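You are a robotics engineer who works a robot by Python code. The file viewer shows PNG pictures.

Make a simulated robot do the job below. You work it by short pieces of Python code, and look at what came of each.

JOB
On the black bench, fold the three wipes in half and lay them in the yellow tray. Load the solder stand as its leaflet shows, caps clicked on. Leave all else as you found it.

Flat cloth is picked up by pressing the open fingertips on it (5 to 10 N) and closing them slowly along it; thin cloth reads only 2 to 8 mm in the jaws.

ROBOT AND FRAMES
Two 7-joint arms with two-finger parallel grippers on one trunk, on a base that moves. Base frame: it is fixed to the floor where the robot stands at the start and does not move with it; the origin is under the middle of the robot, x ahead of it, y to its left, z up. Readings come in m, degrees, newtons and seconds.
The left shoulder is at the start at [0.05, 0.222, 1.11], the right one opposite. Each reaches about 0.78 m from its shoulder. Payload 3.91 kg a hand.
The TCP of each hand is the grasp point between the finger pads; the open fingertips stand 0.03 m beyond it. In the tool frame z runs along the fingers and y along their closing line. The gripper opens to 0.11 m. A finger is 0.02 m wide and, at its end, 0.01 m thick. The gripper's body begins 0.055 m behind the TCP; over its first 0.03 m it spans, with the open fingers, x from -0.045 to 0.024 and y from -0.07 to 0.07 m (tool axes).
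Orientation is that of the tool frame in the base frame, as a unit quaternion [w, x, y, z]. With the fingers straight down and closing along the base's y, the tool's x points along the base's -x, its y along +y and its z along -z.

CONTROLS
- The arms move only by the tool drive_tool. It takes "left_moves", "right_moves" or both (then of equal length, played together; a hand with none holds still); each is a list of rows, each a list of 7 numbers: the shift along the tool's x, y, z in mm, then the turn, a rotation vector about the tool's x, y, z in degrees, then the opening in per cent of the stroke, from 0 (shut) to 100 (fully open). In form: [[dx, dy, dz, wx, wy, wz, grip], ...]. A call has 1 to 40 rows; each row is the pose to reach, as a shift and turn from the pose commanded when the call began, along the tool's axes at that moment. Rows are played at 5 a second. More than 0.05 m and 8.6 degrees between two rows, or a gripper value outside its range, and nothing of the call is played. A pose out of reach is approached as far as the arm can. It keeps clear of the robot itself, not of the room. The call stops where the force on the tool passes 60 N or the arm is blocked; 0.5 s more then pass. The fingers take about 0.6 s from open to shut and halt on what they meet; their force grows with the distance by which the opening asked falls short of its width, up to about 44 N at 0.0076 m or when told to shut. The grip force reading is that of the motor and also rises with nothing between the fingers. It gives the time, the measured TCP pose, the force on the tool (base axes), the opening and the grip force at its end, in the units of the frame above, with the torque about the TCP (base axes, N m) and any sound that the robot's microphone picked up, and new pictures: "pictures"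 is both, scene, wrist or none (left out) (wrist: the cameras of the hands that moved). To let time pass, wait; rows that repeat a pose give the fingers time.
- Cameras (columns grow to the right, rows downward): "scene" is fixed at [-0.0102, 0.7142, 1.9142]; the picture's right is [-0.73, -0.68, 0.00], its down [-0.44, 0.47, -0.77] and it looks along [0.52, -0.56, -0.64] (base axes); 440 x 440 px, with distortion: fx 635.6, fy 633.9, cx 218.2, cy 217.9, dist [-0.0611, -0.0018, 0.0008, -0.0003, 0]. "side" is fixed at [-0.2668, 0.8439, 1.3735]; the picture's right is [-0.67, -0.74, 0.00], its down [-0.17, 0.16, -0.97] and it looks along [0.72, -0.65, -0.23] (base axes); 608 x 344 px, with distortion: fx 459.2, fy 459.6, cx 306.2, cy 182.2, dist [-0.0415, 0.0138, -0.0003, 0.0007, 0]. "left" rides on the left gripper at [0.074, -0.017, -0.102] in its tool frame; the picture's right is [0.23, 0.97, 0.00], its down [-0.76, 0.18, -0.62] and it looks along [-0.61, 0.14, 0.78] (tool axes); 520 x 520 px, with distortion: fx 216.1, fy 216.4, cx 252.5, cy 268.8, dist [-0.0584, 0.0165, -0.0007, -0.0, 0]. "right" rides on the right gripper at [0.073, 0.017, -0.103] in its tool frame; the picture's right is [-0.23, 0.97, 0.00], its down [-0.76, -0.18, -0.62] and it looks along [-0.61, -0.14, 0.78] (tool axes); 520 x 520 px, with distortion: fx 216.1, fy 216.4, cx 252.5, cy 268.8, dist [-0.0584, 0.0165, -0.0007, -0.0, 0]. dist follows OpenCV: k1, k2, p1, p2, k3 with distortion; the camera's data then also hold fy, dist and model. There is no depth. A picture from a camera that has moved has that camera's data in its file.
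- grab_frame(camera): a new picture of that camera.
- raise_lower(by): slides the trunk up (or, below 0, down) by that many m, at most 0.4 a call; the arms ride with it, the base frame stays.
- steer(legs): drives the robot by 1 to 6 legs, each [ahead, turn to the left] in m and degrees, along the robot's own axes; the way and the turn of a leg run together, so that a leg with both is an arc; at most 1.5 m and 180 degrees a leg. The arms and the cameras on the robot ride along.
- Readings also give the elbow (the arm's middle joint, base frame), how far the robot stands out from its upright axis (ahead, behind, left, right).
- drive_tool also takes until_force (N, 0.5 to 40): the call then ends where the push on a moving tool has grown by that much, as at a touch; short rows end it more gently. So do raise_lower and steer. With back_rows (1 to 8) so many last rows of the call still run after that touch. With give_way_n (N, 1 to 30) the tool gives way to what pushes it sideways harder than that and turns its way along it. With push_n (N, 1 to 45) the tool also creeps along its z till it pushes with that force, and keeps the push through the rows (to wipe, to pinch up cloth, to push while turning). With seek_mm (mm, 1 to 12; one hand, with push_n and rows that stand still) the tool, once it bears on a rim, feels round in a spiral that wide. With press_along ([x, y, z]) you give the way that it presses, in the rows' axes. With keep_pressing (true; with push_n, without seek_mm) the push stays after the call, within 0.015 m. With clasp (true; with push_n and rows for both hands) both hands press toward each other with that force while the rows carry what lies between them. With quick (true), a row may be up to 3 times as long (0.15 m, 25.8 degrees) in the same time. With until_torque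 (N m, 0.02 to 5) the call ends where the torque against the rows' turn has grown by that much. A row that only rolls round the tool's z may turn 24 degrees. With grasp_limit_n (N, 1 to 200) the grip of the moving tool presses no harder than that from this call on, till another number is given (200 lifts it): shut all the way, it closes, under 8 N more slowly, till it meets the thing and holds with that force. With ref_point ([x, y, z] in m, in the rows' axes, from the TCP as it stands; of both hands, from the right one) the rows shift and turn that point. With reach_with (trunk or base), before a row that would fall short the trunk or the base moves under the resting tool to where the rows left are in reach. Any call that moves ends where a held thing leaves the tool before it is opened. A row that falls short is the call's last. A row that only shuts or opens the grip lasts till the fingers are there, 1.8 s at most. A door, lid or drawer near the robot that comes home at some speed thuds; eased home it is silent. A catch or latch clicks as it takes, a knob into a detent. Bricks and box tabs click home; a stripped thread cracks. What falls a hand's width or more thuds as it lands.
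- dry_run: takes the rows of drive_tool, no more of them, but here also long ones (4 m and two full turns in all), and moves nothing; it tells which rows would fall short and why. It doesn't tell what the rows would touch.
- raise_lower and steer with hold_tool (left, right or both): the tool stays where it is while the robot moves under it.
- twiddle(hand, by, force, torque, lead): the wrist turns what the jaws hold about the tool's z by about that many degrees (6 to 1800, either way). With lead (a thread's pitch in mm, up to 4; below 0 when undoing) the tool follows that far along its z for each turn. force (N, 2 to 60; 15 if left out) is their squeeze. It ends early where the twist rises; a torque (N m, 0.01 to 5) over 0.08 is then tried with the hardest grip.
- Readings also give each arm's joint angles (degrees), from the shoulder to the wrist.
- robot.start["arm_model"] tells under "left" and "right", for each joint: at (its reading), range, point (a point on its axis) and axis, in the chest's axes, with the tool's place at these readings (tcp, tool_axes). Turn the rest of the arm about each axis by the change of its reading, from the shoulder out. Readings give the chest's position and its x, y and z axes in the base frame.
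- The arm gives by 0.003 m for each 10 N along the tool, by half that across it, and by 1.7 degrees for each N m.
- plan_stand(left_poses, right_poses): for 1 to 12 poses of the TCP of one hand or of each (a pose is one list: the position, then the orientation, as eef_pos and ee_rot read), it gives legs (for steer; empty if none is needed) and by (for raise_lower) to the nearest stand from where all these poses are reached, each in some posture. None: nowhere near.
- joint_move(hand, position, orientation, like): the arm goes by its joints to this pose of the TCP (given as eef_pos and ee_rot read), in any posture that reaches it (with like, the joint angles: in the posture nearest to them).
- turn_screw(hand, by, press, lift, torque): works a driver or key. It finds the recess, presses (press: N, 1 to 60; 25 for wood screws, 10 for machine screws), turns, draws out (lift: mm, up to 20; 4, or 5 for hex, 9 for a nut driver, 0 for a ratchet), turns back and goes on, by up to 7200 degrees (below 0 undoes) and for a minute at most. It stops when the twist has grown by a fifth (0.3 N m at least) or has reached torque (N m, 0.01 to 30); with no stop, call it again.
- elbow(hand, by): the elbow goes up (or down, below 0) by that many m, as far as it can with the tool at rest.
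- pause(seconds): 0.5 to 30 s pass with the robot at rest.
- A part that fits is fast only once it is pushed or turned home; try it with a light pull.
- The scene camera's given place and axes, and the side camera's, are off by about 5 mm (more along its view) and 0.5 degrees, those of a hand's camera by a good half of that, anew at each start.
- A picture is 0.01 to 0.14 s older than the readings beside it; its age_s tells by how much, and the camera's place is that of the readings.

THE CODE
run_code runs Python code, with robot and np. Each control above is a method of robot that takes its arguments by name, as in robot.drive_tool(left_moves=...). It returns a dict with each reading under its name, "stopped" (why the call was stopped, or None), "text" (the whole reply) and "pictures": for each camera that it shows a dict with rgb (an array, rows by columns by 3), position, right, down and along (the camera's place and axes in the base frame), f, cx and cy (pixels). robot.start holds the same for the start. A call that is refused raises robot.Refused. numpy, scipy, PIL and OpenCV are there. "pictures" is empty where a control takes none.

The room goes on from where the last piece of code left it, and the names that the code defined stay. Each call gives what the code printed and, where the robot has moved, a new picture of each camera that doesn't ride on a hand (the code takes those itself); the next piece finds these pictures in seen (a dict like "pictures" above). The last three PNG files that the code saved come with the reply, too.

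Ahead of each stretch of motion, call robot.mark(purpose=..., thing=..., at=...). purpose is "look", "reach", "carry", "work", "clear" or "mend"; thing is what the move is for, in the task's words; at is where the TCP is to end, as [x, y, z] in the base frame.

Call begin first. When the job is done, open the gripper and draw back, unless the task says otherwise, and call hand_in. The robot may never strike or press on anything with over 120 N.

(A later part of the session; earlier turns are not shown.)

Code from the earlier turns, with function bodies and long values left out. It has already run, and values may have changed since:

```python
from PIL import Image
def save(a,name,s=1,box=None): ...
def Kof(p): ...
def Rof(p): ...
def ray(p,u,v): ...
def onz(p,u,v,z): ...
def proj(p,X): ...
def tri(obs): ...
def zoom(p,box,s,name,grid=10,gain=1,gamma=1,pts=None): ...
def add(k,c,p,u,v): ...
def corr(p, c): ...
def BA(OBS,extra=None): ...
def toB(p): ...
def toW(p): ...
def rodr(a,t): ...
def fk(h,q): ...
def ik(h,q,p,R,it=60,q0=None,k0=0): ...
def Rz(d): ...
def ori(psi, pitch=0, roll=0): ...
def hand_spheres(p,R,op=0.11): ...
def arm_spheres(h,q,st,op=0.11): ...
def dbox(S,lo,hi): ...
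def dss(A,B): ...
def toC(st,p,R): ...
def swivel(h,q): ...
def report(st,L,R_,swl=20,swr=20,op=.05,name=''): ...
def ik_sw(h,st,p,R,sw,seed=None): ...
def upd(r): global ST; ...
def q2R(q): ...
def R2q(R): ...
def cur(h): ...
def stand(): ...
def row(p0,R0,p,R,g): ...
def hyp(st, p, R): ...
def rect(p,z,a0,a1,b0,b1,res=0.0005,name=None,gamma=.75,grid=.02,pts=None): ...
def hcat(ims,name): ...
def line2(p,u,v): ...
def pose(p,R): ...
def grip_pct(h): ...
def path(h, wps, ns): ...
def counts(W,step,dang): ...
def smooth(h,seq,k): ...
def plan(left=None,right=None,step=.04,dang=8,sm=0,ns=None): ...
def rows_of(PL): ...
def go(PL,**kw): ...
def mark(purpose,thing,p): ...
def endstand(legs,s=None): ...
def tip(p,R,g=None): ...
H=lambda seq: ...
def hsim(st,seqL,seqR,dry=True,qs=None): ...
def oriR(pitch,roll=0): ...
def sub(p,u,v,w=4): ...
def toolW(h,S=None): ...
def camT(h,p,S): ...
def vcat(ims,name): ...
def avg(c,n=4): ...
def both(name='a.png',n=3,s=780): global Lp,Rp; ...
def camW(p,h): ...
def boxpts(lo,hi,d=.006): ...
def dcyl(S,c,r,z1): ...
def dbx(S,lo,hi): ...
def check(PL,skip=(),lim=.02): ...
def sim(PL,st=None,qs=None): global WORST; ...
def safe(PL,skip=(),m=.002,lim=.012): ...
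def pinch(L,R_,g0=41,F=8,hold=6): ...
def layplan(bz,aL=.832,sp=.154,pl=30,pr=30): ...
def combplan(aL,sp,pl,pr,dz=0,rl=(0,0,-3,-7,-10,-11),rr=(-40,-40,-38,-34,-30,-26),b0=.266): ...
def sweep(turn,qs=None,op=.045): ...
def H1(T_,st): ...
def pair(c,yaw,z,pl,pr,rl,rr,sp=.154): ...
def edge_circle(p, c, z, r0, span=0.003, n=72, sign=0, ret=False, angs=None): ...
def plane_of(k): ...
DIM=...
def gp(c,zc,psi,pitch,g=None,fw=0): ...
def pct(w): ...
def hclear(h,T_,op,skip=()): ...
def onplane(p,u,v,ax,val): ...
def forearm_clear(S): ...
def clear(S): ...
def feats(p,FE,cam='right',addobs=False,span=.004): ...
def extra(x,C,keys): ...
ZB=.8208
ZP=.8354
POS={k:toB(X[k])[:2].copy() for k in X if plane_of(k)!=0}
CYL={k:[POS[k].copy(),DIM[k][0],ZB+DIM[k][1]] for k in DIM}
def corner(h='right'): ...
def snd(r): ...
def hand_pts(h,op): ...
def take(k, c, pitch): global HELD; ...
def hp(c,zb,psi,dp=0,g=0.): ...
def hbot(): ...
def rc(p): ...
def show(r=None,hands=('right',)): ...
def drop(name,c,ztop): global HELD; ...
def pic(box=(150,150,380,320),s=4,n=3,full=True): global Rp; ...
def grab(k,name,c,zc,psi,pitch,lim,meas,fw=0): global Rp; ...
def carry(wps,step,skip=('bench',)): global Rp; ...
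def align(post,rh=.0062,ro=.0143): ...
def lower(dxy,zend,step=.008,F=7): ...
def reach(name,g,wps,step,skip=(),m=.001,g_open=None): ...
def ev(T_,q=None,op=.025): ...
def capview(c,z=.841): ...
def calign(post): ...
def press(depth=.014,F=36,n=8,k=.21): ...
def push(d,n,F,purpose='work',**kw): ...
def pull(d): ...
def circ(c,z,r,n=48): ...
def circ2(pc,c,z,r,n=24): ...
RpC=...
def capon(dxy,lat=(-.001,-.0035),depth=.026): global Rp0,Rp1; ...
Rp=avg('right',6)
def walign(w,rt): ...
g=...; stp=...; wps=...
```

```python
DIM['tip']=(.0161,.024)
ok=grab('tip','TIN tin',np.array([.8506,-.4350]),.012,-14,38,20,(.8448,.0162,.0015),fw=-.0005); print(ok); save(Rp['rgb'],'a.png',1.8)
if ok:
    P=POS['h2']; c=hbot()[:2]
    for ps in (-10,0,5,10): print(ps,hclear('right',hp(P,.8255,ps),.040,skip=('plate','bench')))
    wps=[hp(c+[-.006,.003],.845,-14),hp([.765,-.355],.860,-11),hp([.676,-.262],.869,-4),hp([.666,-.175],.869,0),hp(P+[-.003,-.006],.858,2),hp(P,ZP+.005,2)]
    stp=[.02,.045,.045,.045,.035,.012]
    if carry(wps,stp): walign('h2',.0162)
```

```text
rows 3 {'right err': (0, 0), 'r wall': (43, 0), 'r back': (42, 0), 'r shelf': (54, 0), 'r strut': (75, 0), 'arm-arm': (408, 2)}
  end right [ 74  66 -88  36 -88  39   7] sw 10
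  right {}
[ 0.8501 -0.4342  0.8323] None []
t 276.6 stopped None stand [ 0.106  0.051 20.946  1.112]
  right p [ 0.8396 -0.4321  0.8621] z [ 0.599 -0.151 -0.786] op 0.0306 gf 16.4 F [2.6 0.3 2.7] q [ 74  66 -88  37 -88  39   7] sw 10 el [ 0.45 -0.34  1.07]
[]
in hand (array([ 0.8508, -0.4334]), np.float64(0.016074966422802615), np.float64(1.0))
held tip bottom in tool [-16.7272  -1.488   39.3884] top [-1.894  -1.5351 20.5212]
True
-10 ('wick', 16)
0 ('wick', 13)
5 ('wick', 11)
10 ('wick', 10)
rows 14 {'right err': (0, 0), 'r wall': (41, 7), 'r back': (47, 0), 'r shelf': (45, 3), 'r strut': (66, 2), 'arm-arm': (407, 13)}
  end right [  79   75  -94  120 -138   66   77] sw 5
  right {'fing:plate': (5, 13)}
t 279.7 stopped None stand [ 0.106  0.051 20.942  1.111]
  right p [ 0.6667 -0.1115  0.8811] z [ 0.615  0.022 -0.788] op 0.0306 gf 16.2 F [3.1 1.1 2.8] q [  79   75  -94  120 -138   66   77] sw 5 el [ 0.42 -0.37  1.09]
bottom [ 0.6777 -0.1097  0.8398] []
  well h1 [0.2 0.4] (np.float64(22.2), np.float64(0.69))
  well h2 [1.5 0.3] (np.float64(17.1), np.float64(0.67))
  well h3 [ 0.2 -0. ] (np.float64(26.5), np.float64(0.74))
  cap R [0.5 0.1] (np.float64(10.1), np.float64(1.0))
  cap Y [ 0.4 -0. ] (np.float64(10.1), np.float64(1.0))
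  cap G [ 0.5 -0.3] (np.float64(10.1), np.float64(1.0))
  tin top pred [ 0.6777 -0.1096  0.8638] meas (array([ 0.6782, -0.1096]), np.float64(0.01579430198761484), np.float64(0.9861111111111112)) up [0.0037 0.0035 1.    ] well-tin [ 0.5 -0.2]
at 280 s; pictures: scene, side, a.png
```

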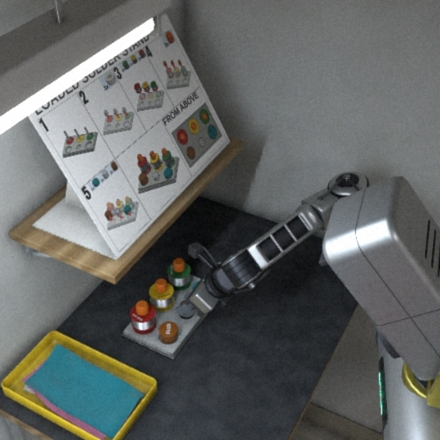

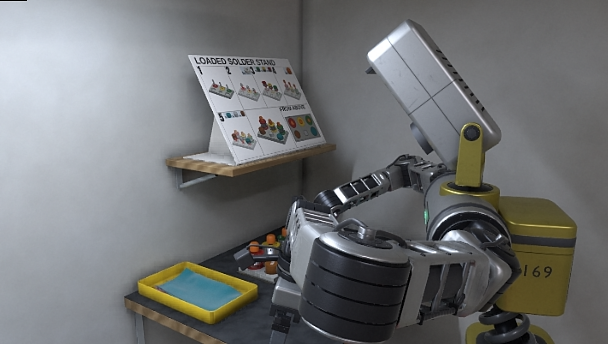

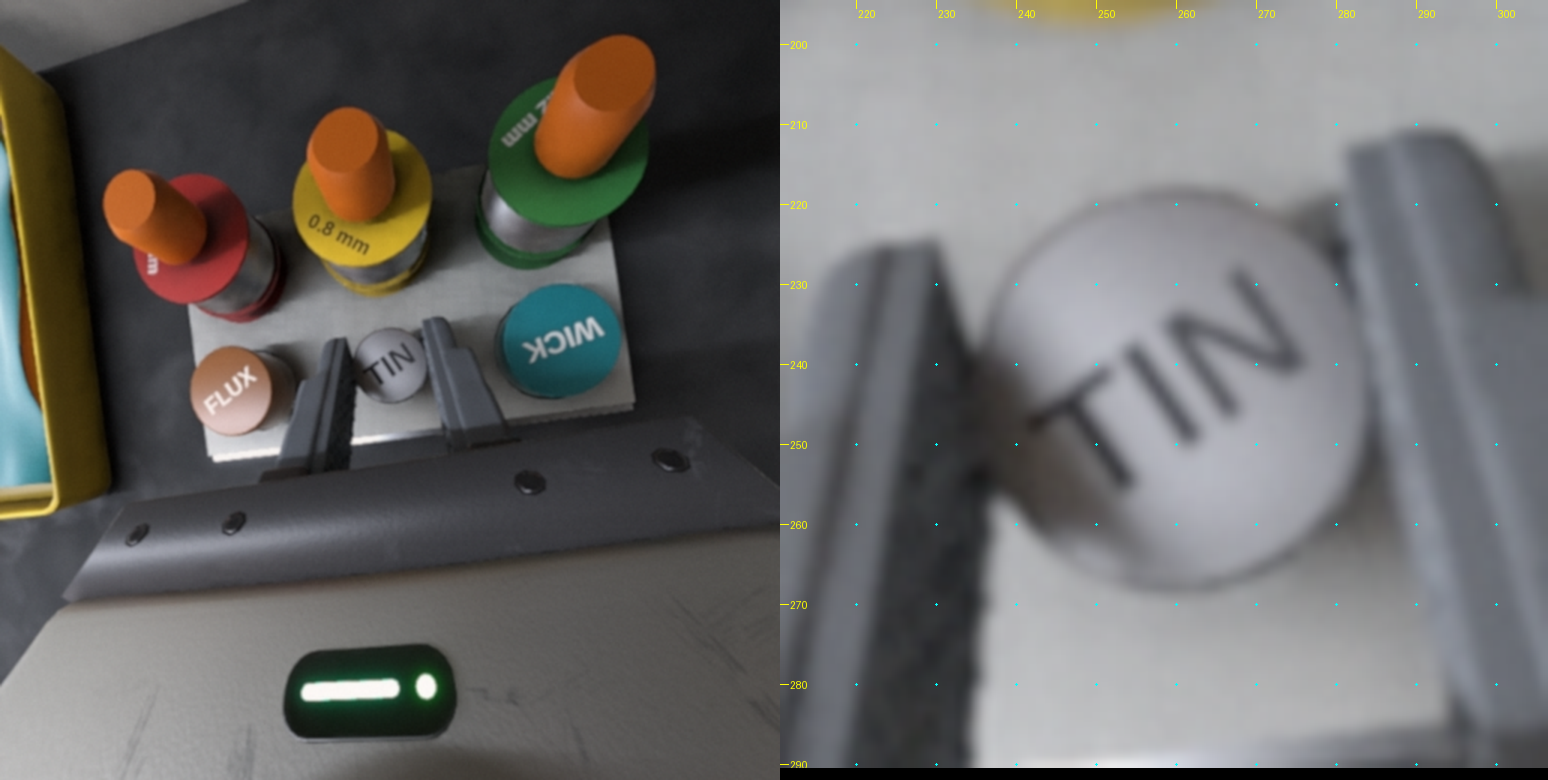

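```python
r=lower([.0006,-.0001],ZP-.0125,step=.004,F=7); pic(); print(corner())
```

```text
t 281.0 stopped None stand [ 0.106  0.051 20.938  1.111]
  right p [ 0.6675 -0.1122  0.868 ] z [ 0.618  0.026 -0.786] op 0.0306 gf 16.9 F [2.7 1.1 7.6] q [  77   74  -94  119 -140   64   78] sw 6 el [ 0.42 -0.37  1.09]
bottom [ 0.6787 -0.1102  0.8267] []
[ 0.6782 -0.1118  0.8382]
at 281 s; pictures: scene, side, a.png
```

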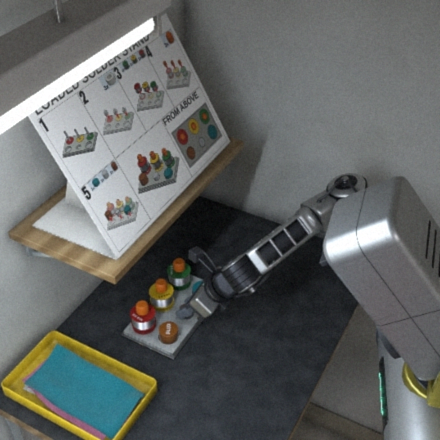

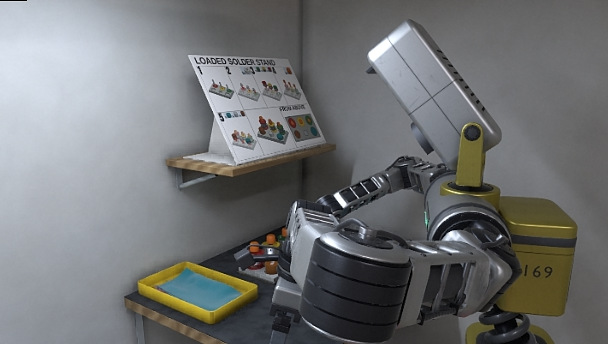

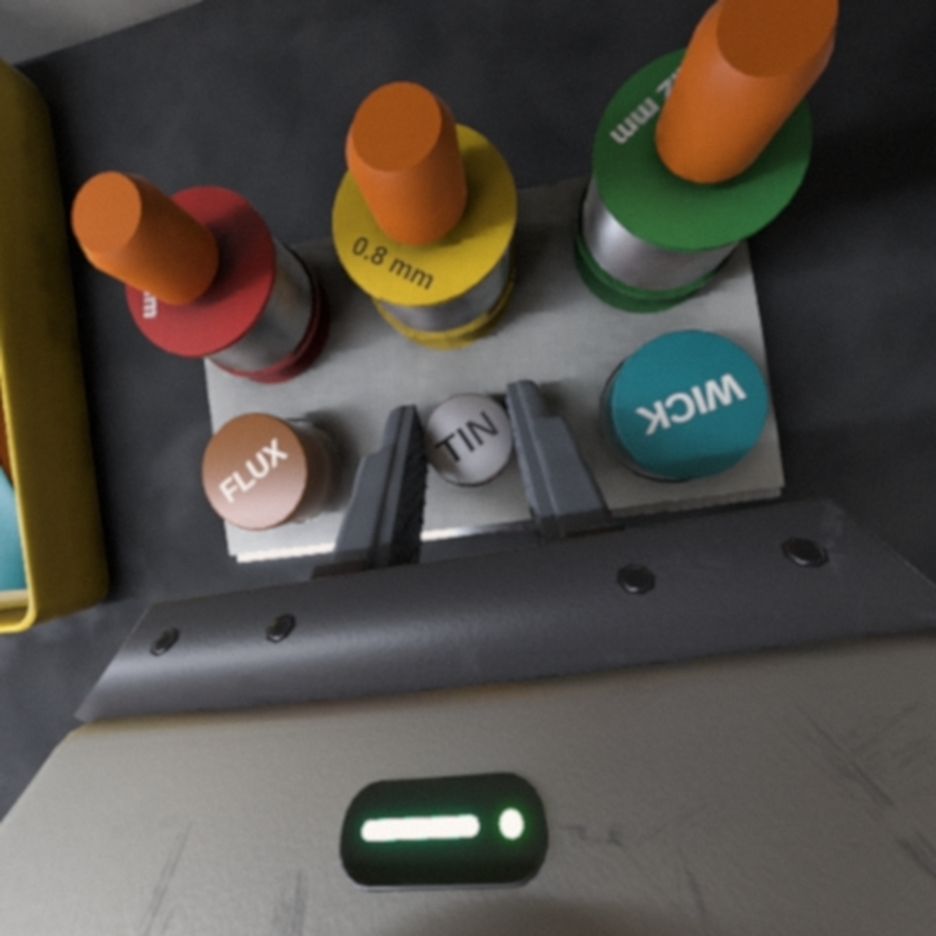

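```python
drop('TIN tin',POS['h2'],.8497)
c0=corner(); p,R=cur('right')
wps=[gp(c0[:2]+[-.010,0],.872,2,38,pct(.044)),gp([.625,-.11],.925,5,38,pct(.08)),gp([.580,-.11],.965,8,38,100.)]
PL=plan(right=[(p,R,pct(.041))]+wps,step=[1,.02,.035,.035],dang=7); PL['right']=PL['right'][:1]+smooth('right',PL['right'][1:],1)
if safe(PL,m=.001,lim=.03):
    mark('clear','solder stand',PL['right'][-1][0]); r=go(PL); show(r,hands=('right','left')); print(snd(r)); Rp=avg('right',8); save(Rp['rgb'],'a.png',2)
```

```text
rows 7 {'right err': (-15, 6), 'r wall': (64, 6), 'r back': (216, 0), 'r shelf': (42, 4), 'r strut': (205, 0), 'arm-arm': (372, 6)}
  end right [ 133   84 -124  139 -113   79   69] sw 0
  right {'fing:tip': (2, 0), 'fing:plate': (3, 0), 'fing:wick': (12, 0), 'fing:bench': (17, 0), 'fing:flux': (18, 0), 'fing:yelspool': (24, 0)}
t 283.5 stopped None stand [ 0.106  0.051 20.946  1.111]
  right p [ 0.5702 -0.1114  0.9919] z [ 0.605  0.08  -0.792] op 0.1102 gf 0.1 F [2.4 0.8 0.7] q [  89   87  -81  143 -119   82   70] sw -3 el [ 0.37 -0.4   1.11]
  left p [0.3423 0.3668 0.9692] z [ 0.211  0.112 -0.971] op 0.1102 gf 0.2 F [ 1.  -0.1 -1. ] q [ 123   61 -115  139  -90   80   83] sw 12 el [0.11 0.56 1.19]
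[]
at 284 s; pictures: scene, side, a.png
```

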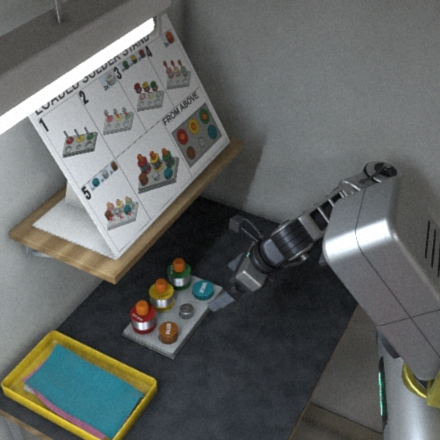

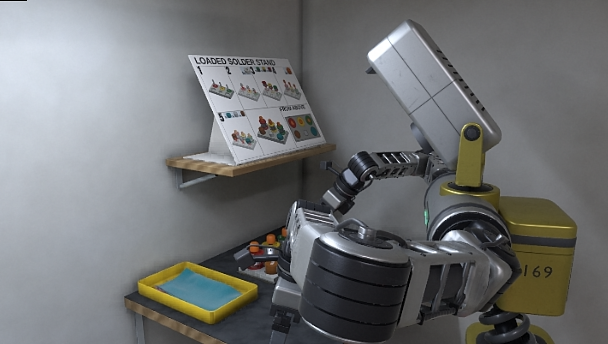

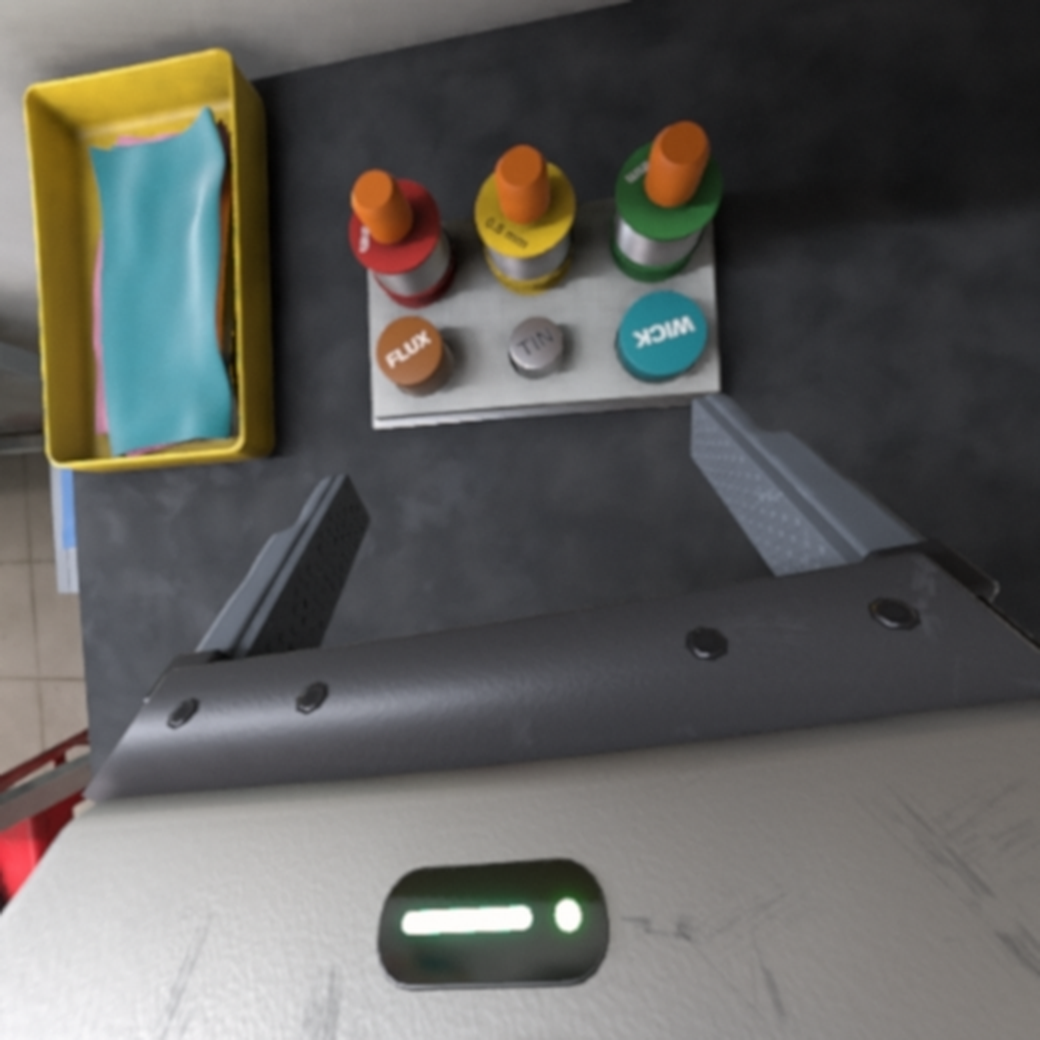

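```python
pc=rc(Rp)
for k,w,z,r_ in(('flux','h1',.8255+.0337,.021),('tin','h2',.8255+.024,.016),('wick','h3',.8255+.022,.025)):
    o=edge_circle(pc,POS[w],z,r_,.003); print(k,((o[0]-POS[w])*1000).round(1),round(o[1]*1000,1),round(o[2],2))
for k in 'RYG':
    o=edge_circle(pc,POS['post'+k],.905,.0102,.0015); s=edge_circle(pc,POS['post'+k],.8775,.0272,.003); print(k,'cap',((o[0]-POS['post'+k])*1000).round(1),'spool',((s[0]-POS['post'+k])*1000).round(1))
Sc=avg('scene',12); Sd=avg('side',8)
im0=Image.fromarray(robot.start['pictures']['scene']['rgb']).resize((880,880),Image.LANCZOS); im1=Image.fromarray(Sc['rgb']).resize((880,880),Image.LANCZOS)
hcat([im0,im1],'a.png')
A_=Image.fromarray(Sc['rgb']).crop((90,95,230,240)).resize((840,870),Image.LANCZOS); B_=Image.fromarray(Sc['rgb']).crop((105,235,245,380)).resize((840,870),Image.LANCZOS); hcat([A_,B_],'b.png')
hcat([Image.fromarray(robot.start['pictures']['side']['rgb']).resize((912,516),Image.LANCZOS),Image.fromarray(Sd['rgb']).resize((912,516),Image.LANCZOS)],'c.png')
```

```text
flux [-0.2  0.3] 20.6 0.85
tin [ 0.3 -0.4] 16.0 0.68
wick [0.4 0.1] 24.9 0.79
R cap [ 0.2 -0.4] spool [ 0.1 -0.3]
Y cap [ 0.1 -0. ] spool [-0.2  0.7]
G cap [0.1 0.1] spool [-0.2  0.5]
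at 284 s; pictures: a.png, b.png, c.png
```

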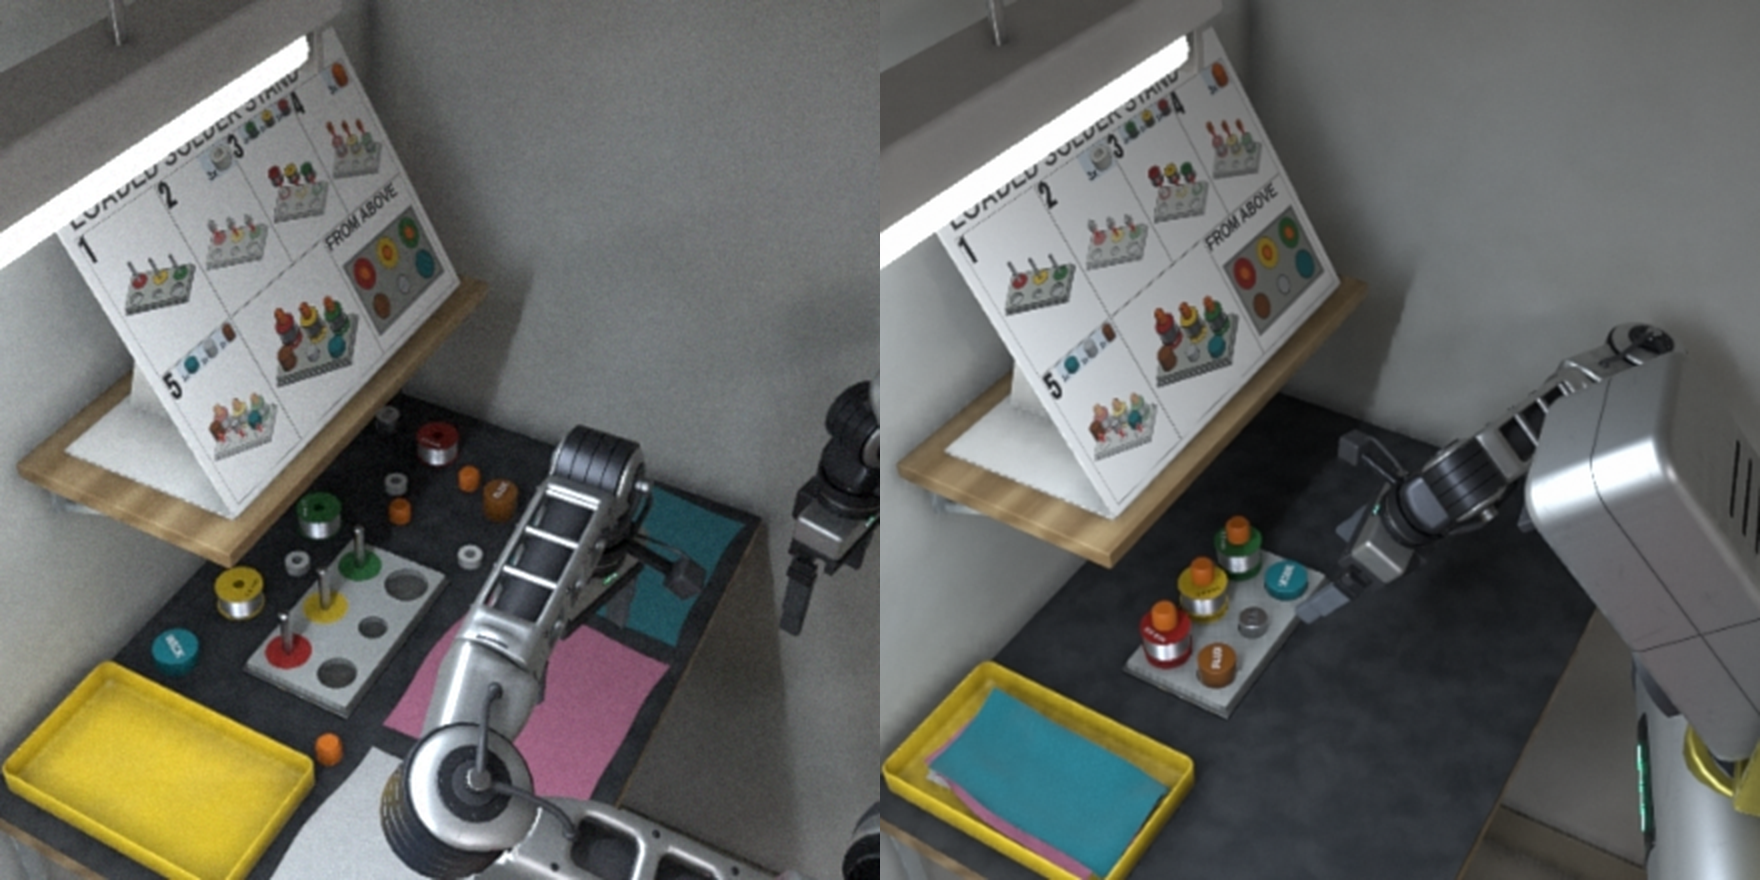

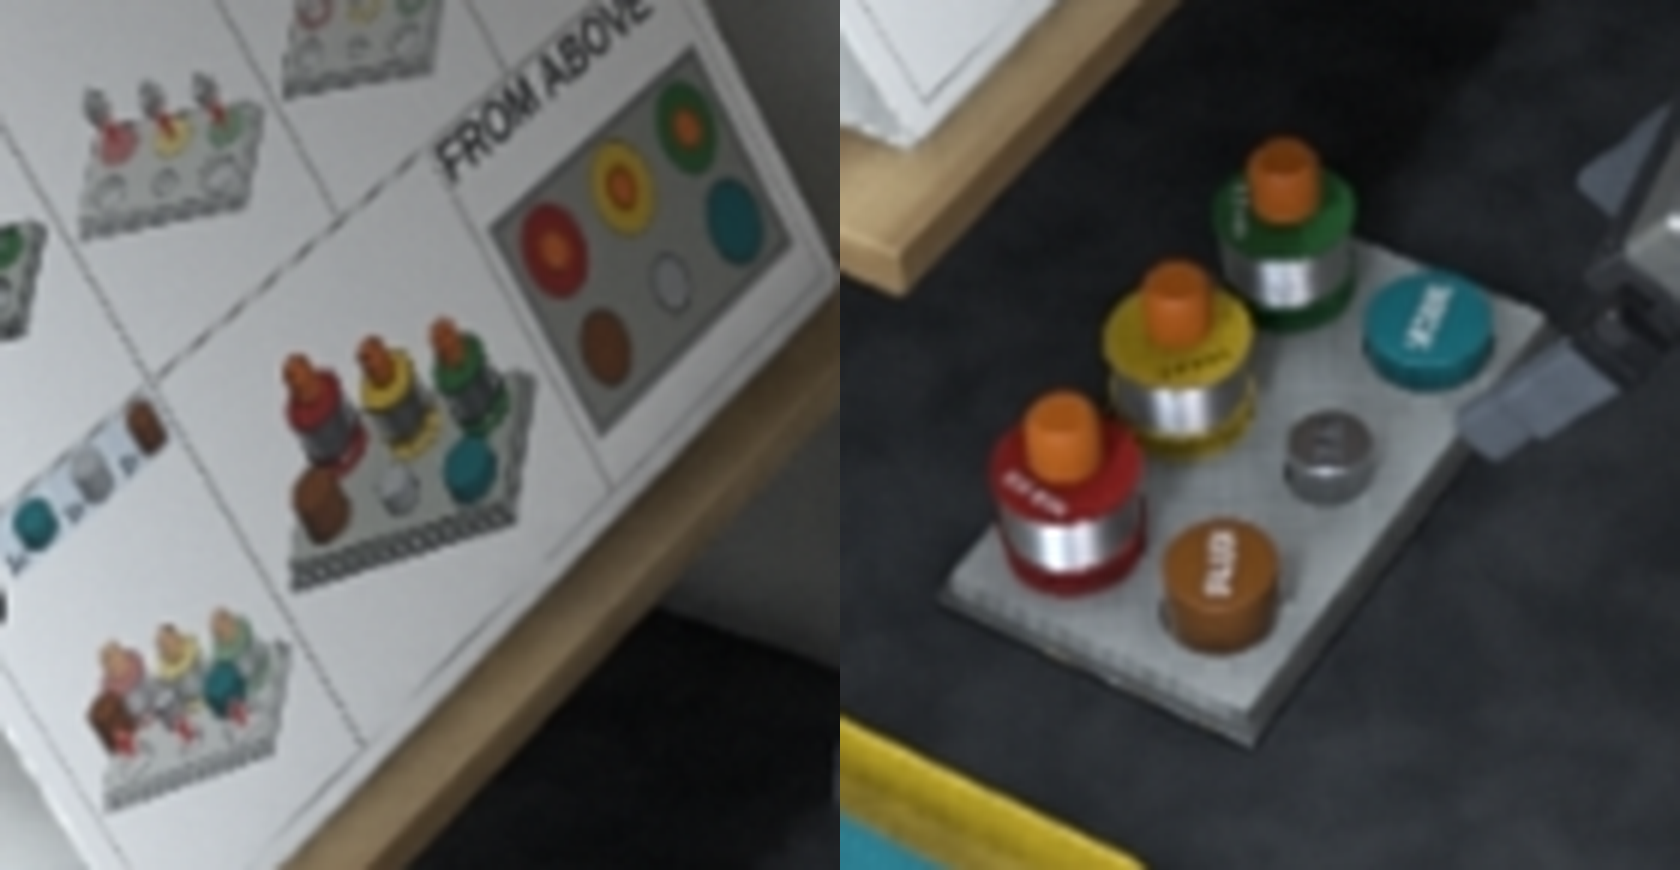

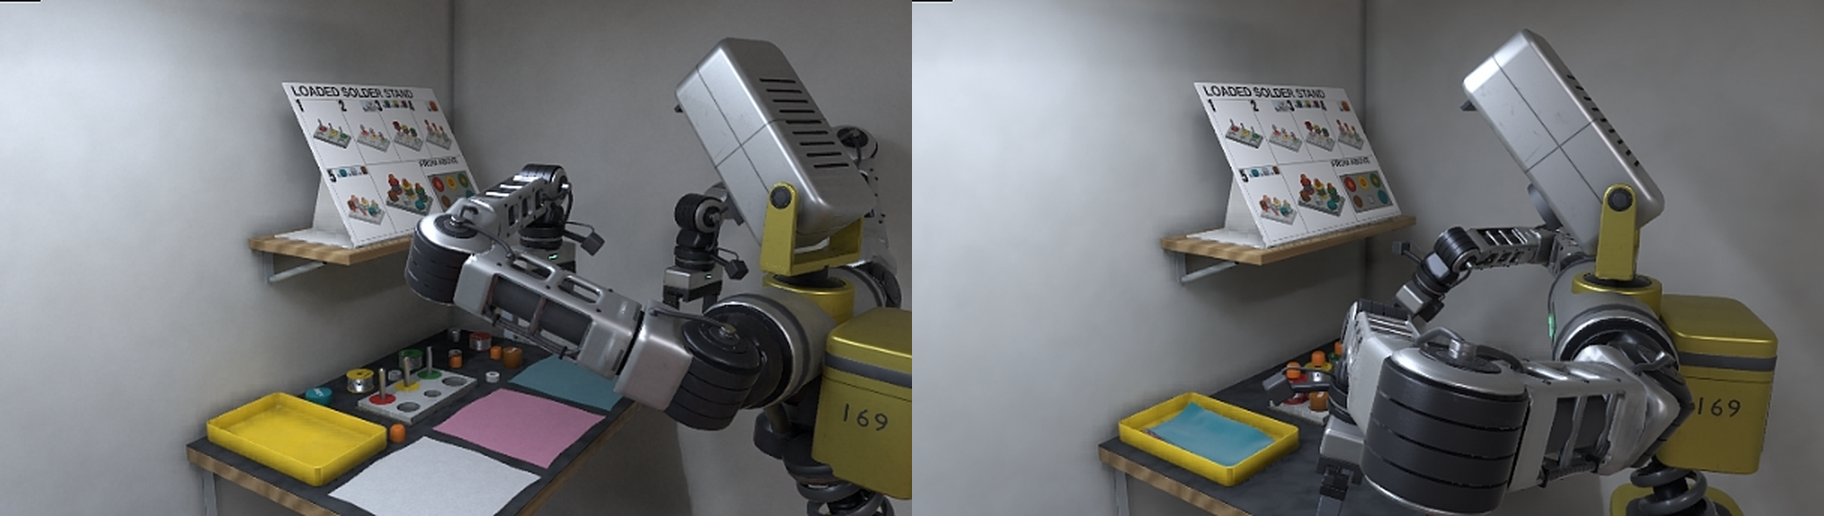

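Request:
hand_in()

```text
Handed in.
```

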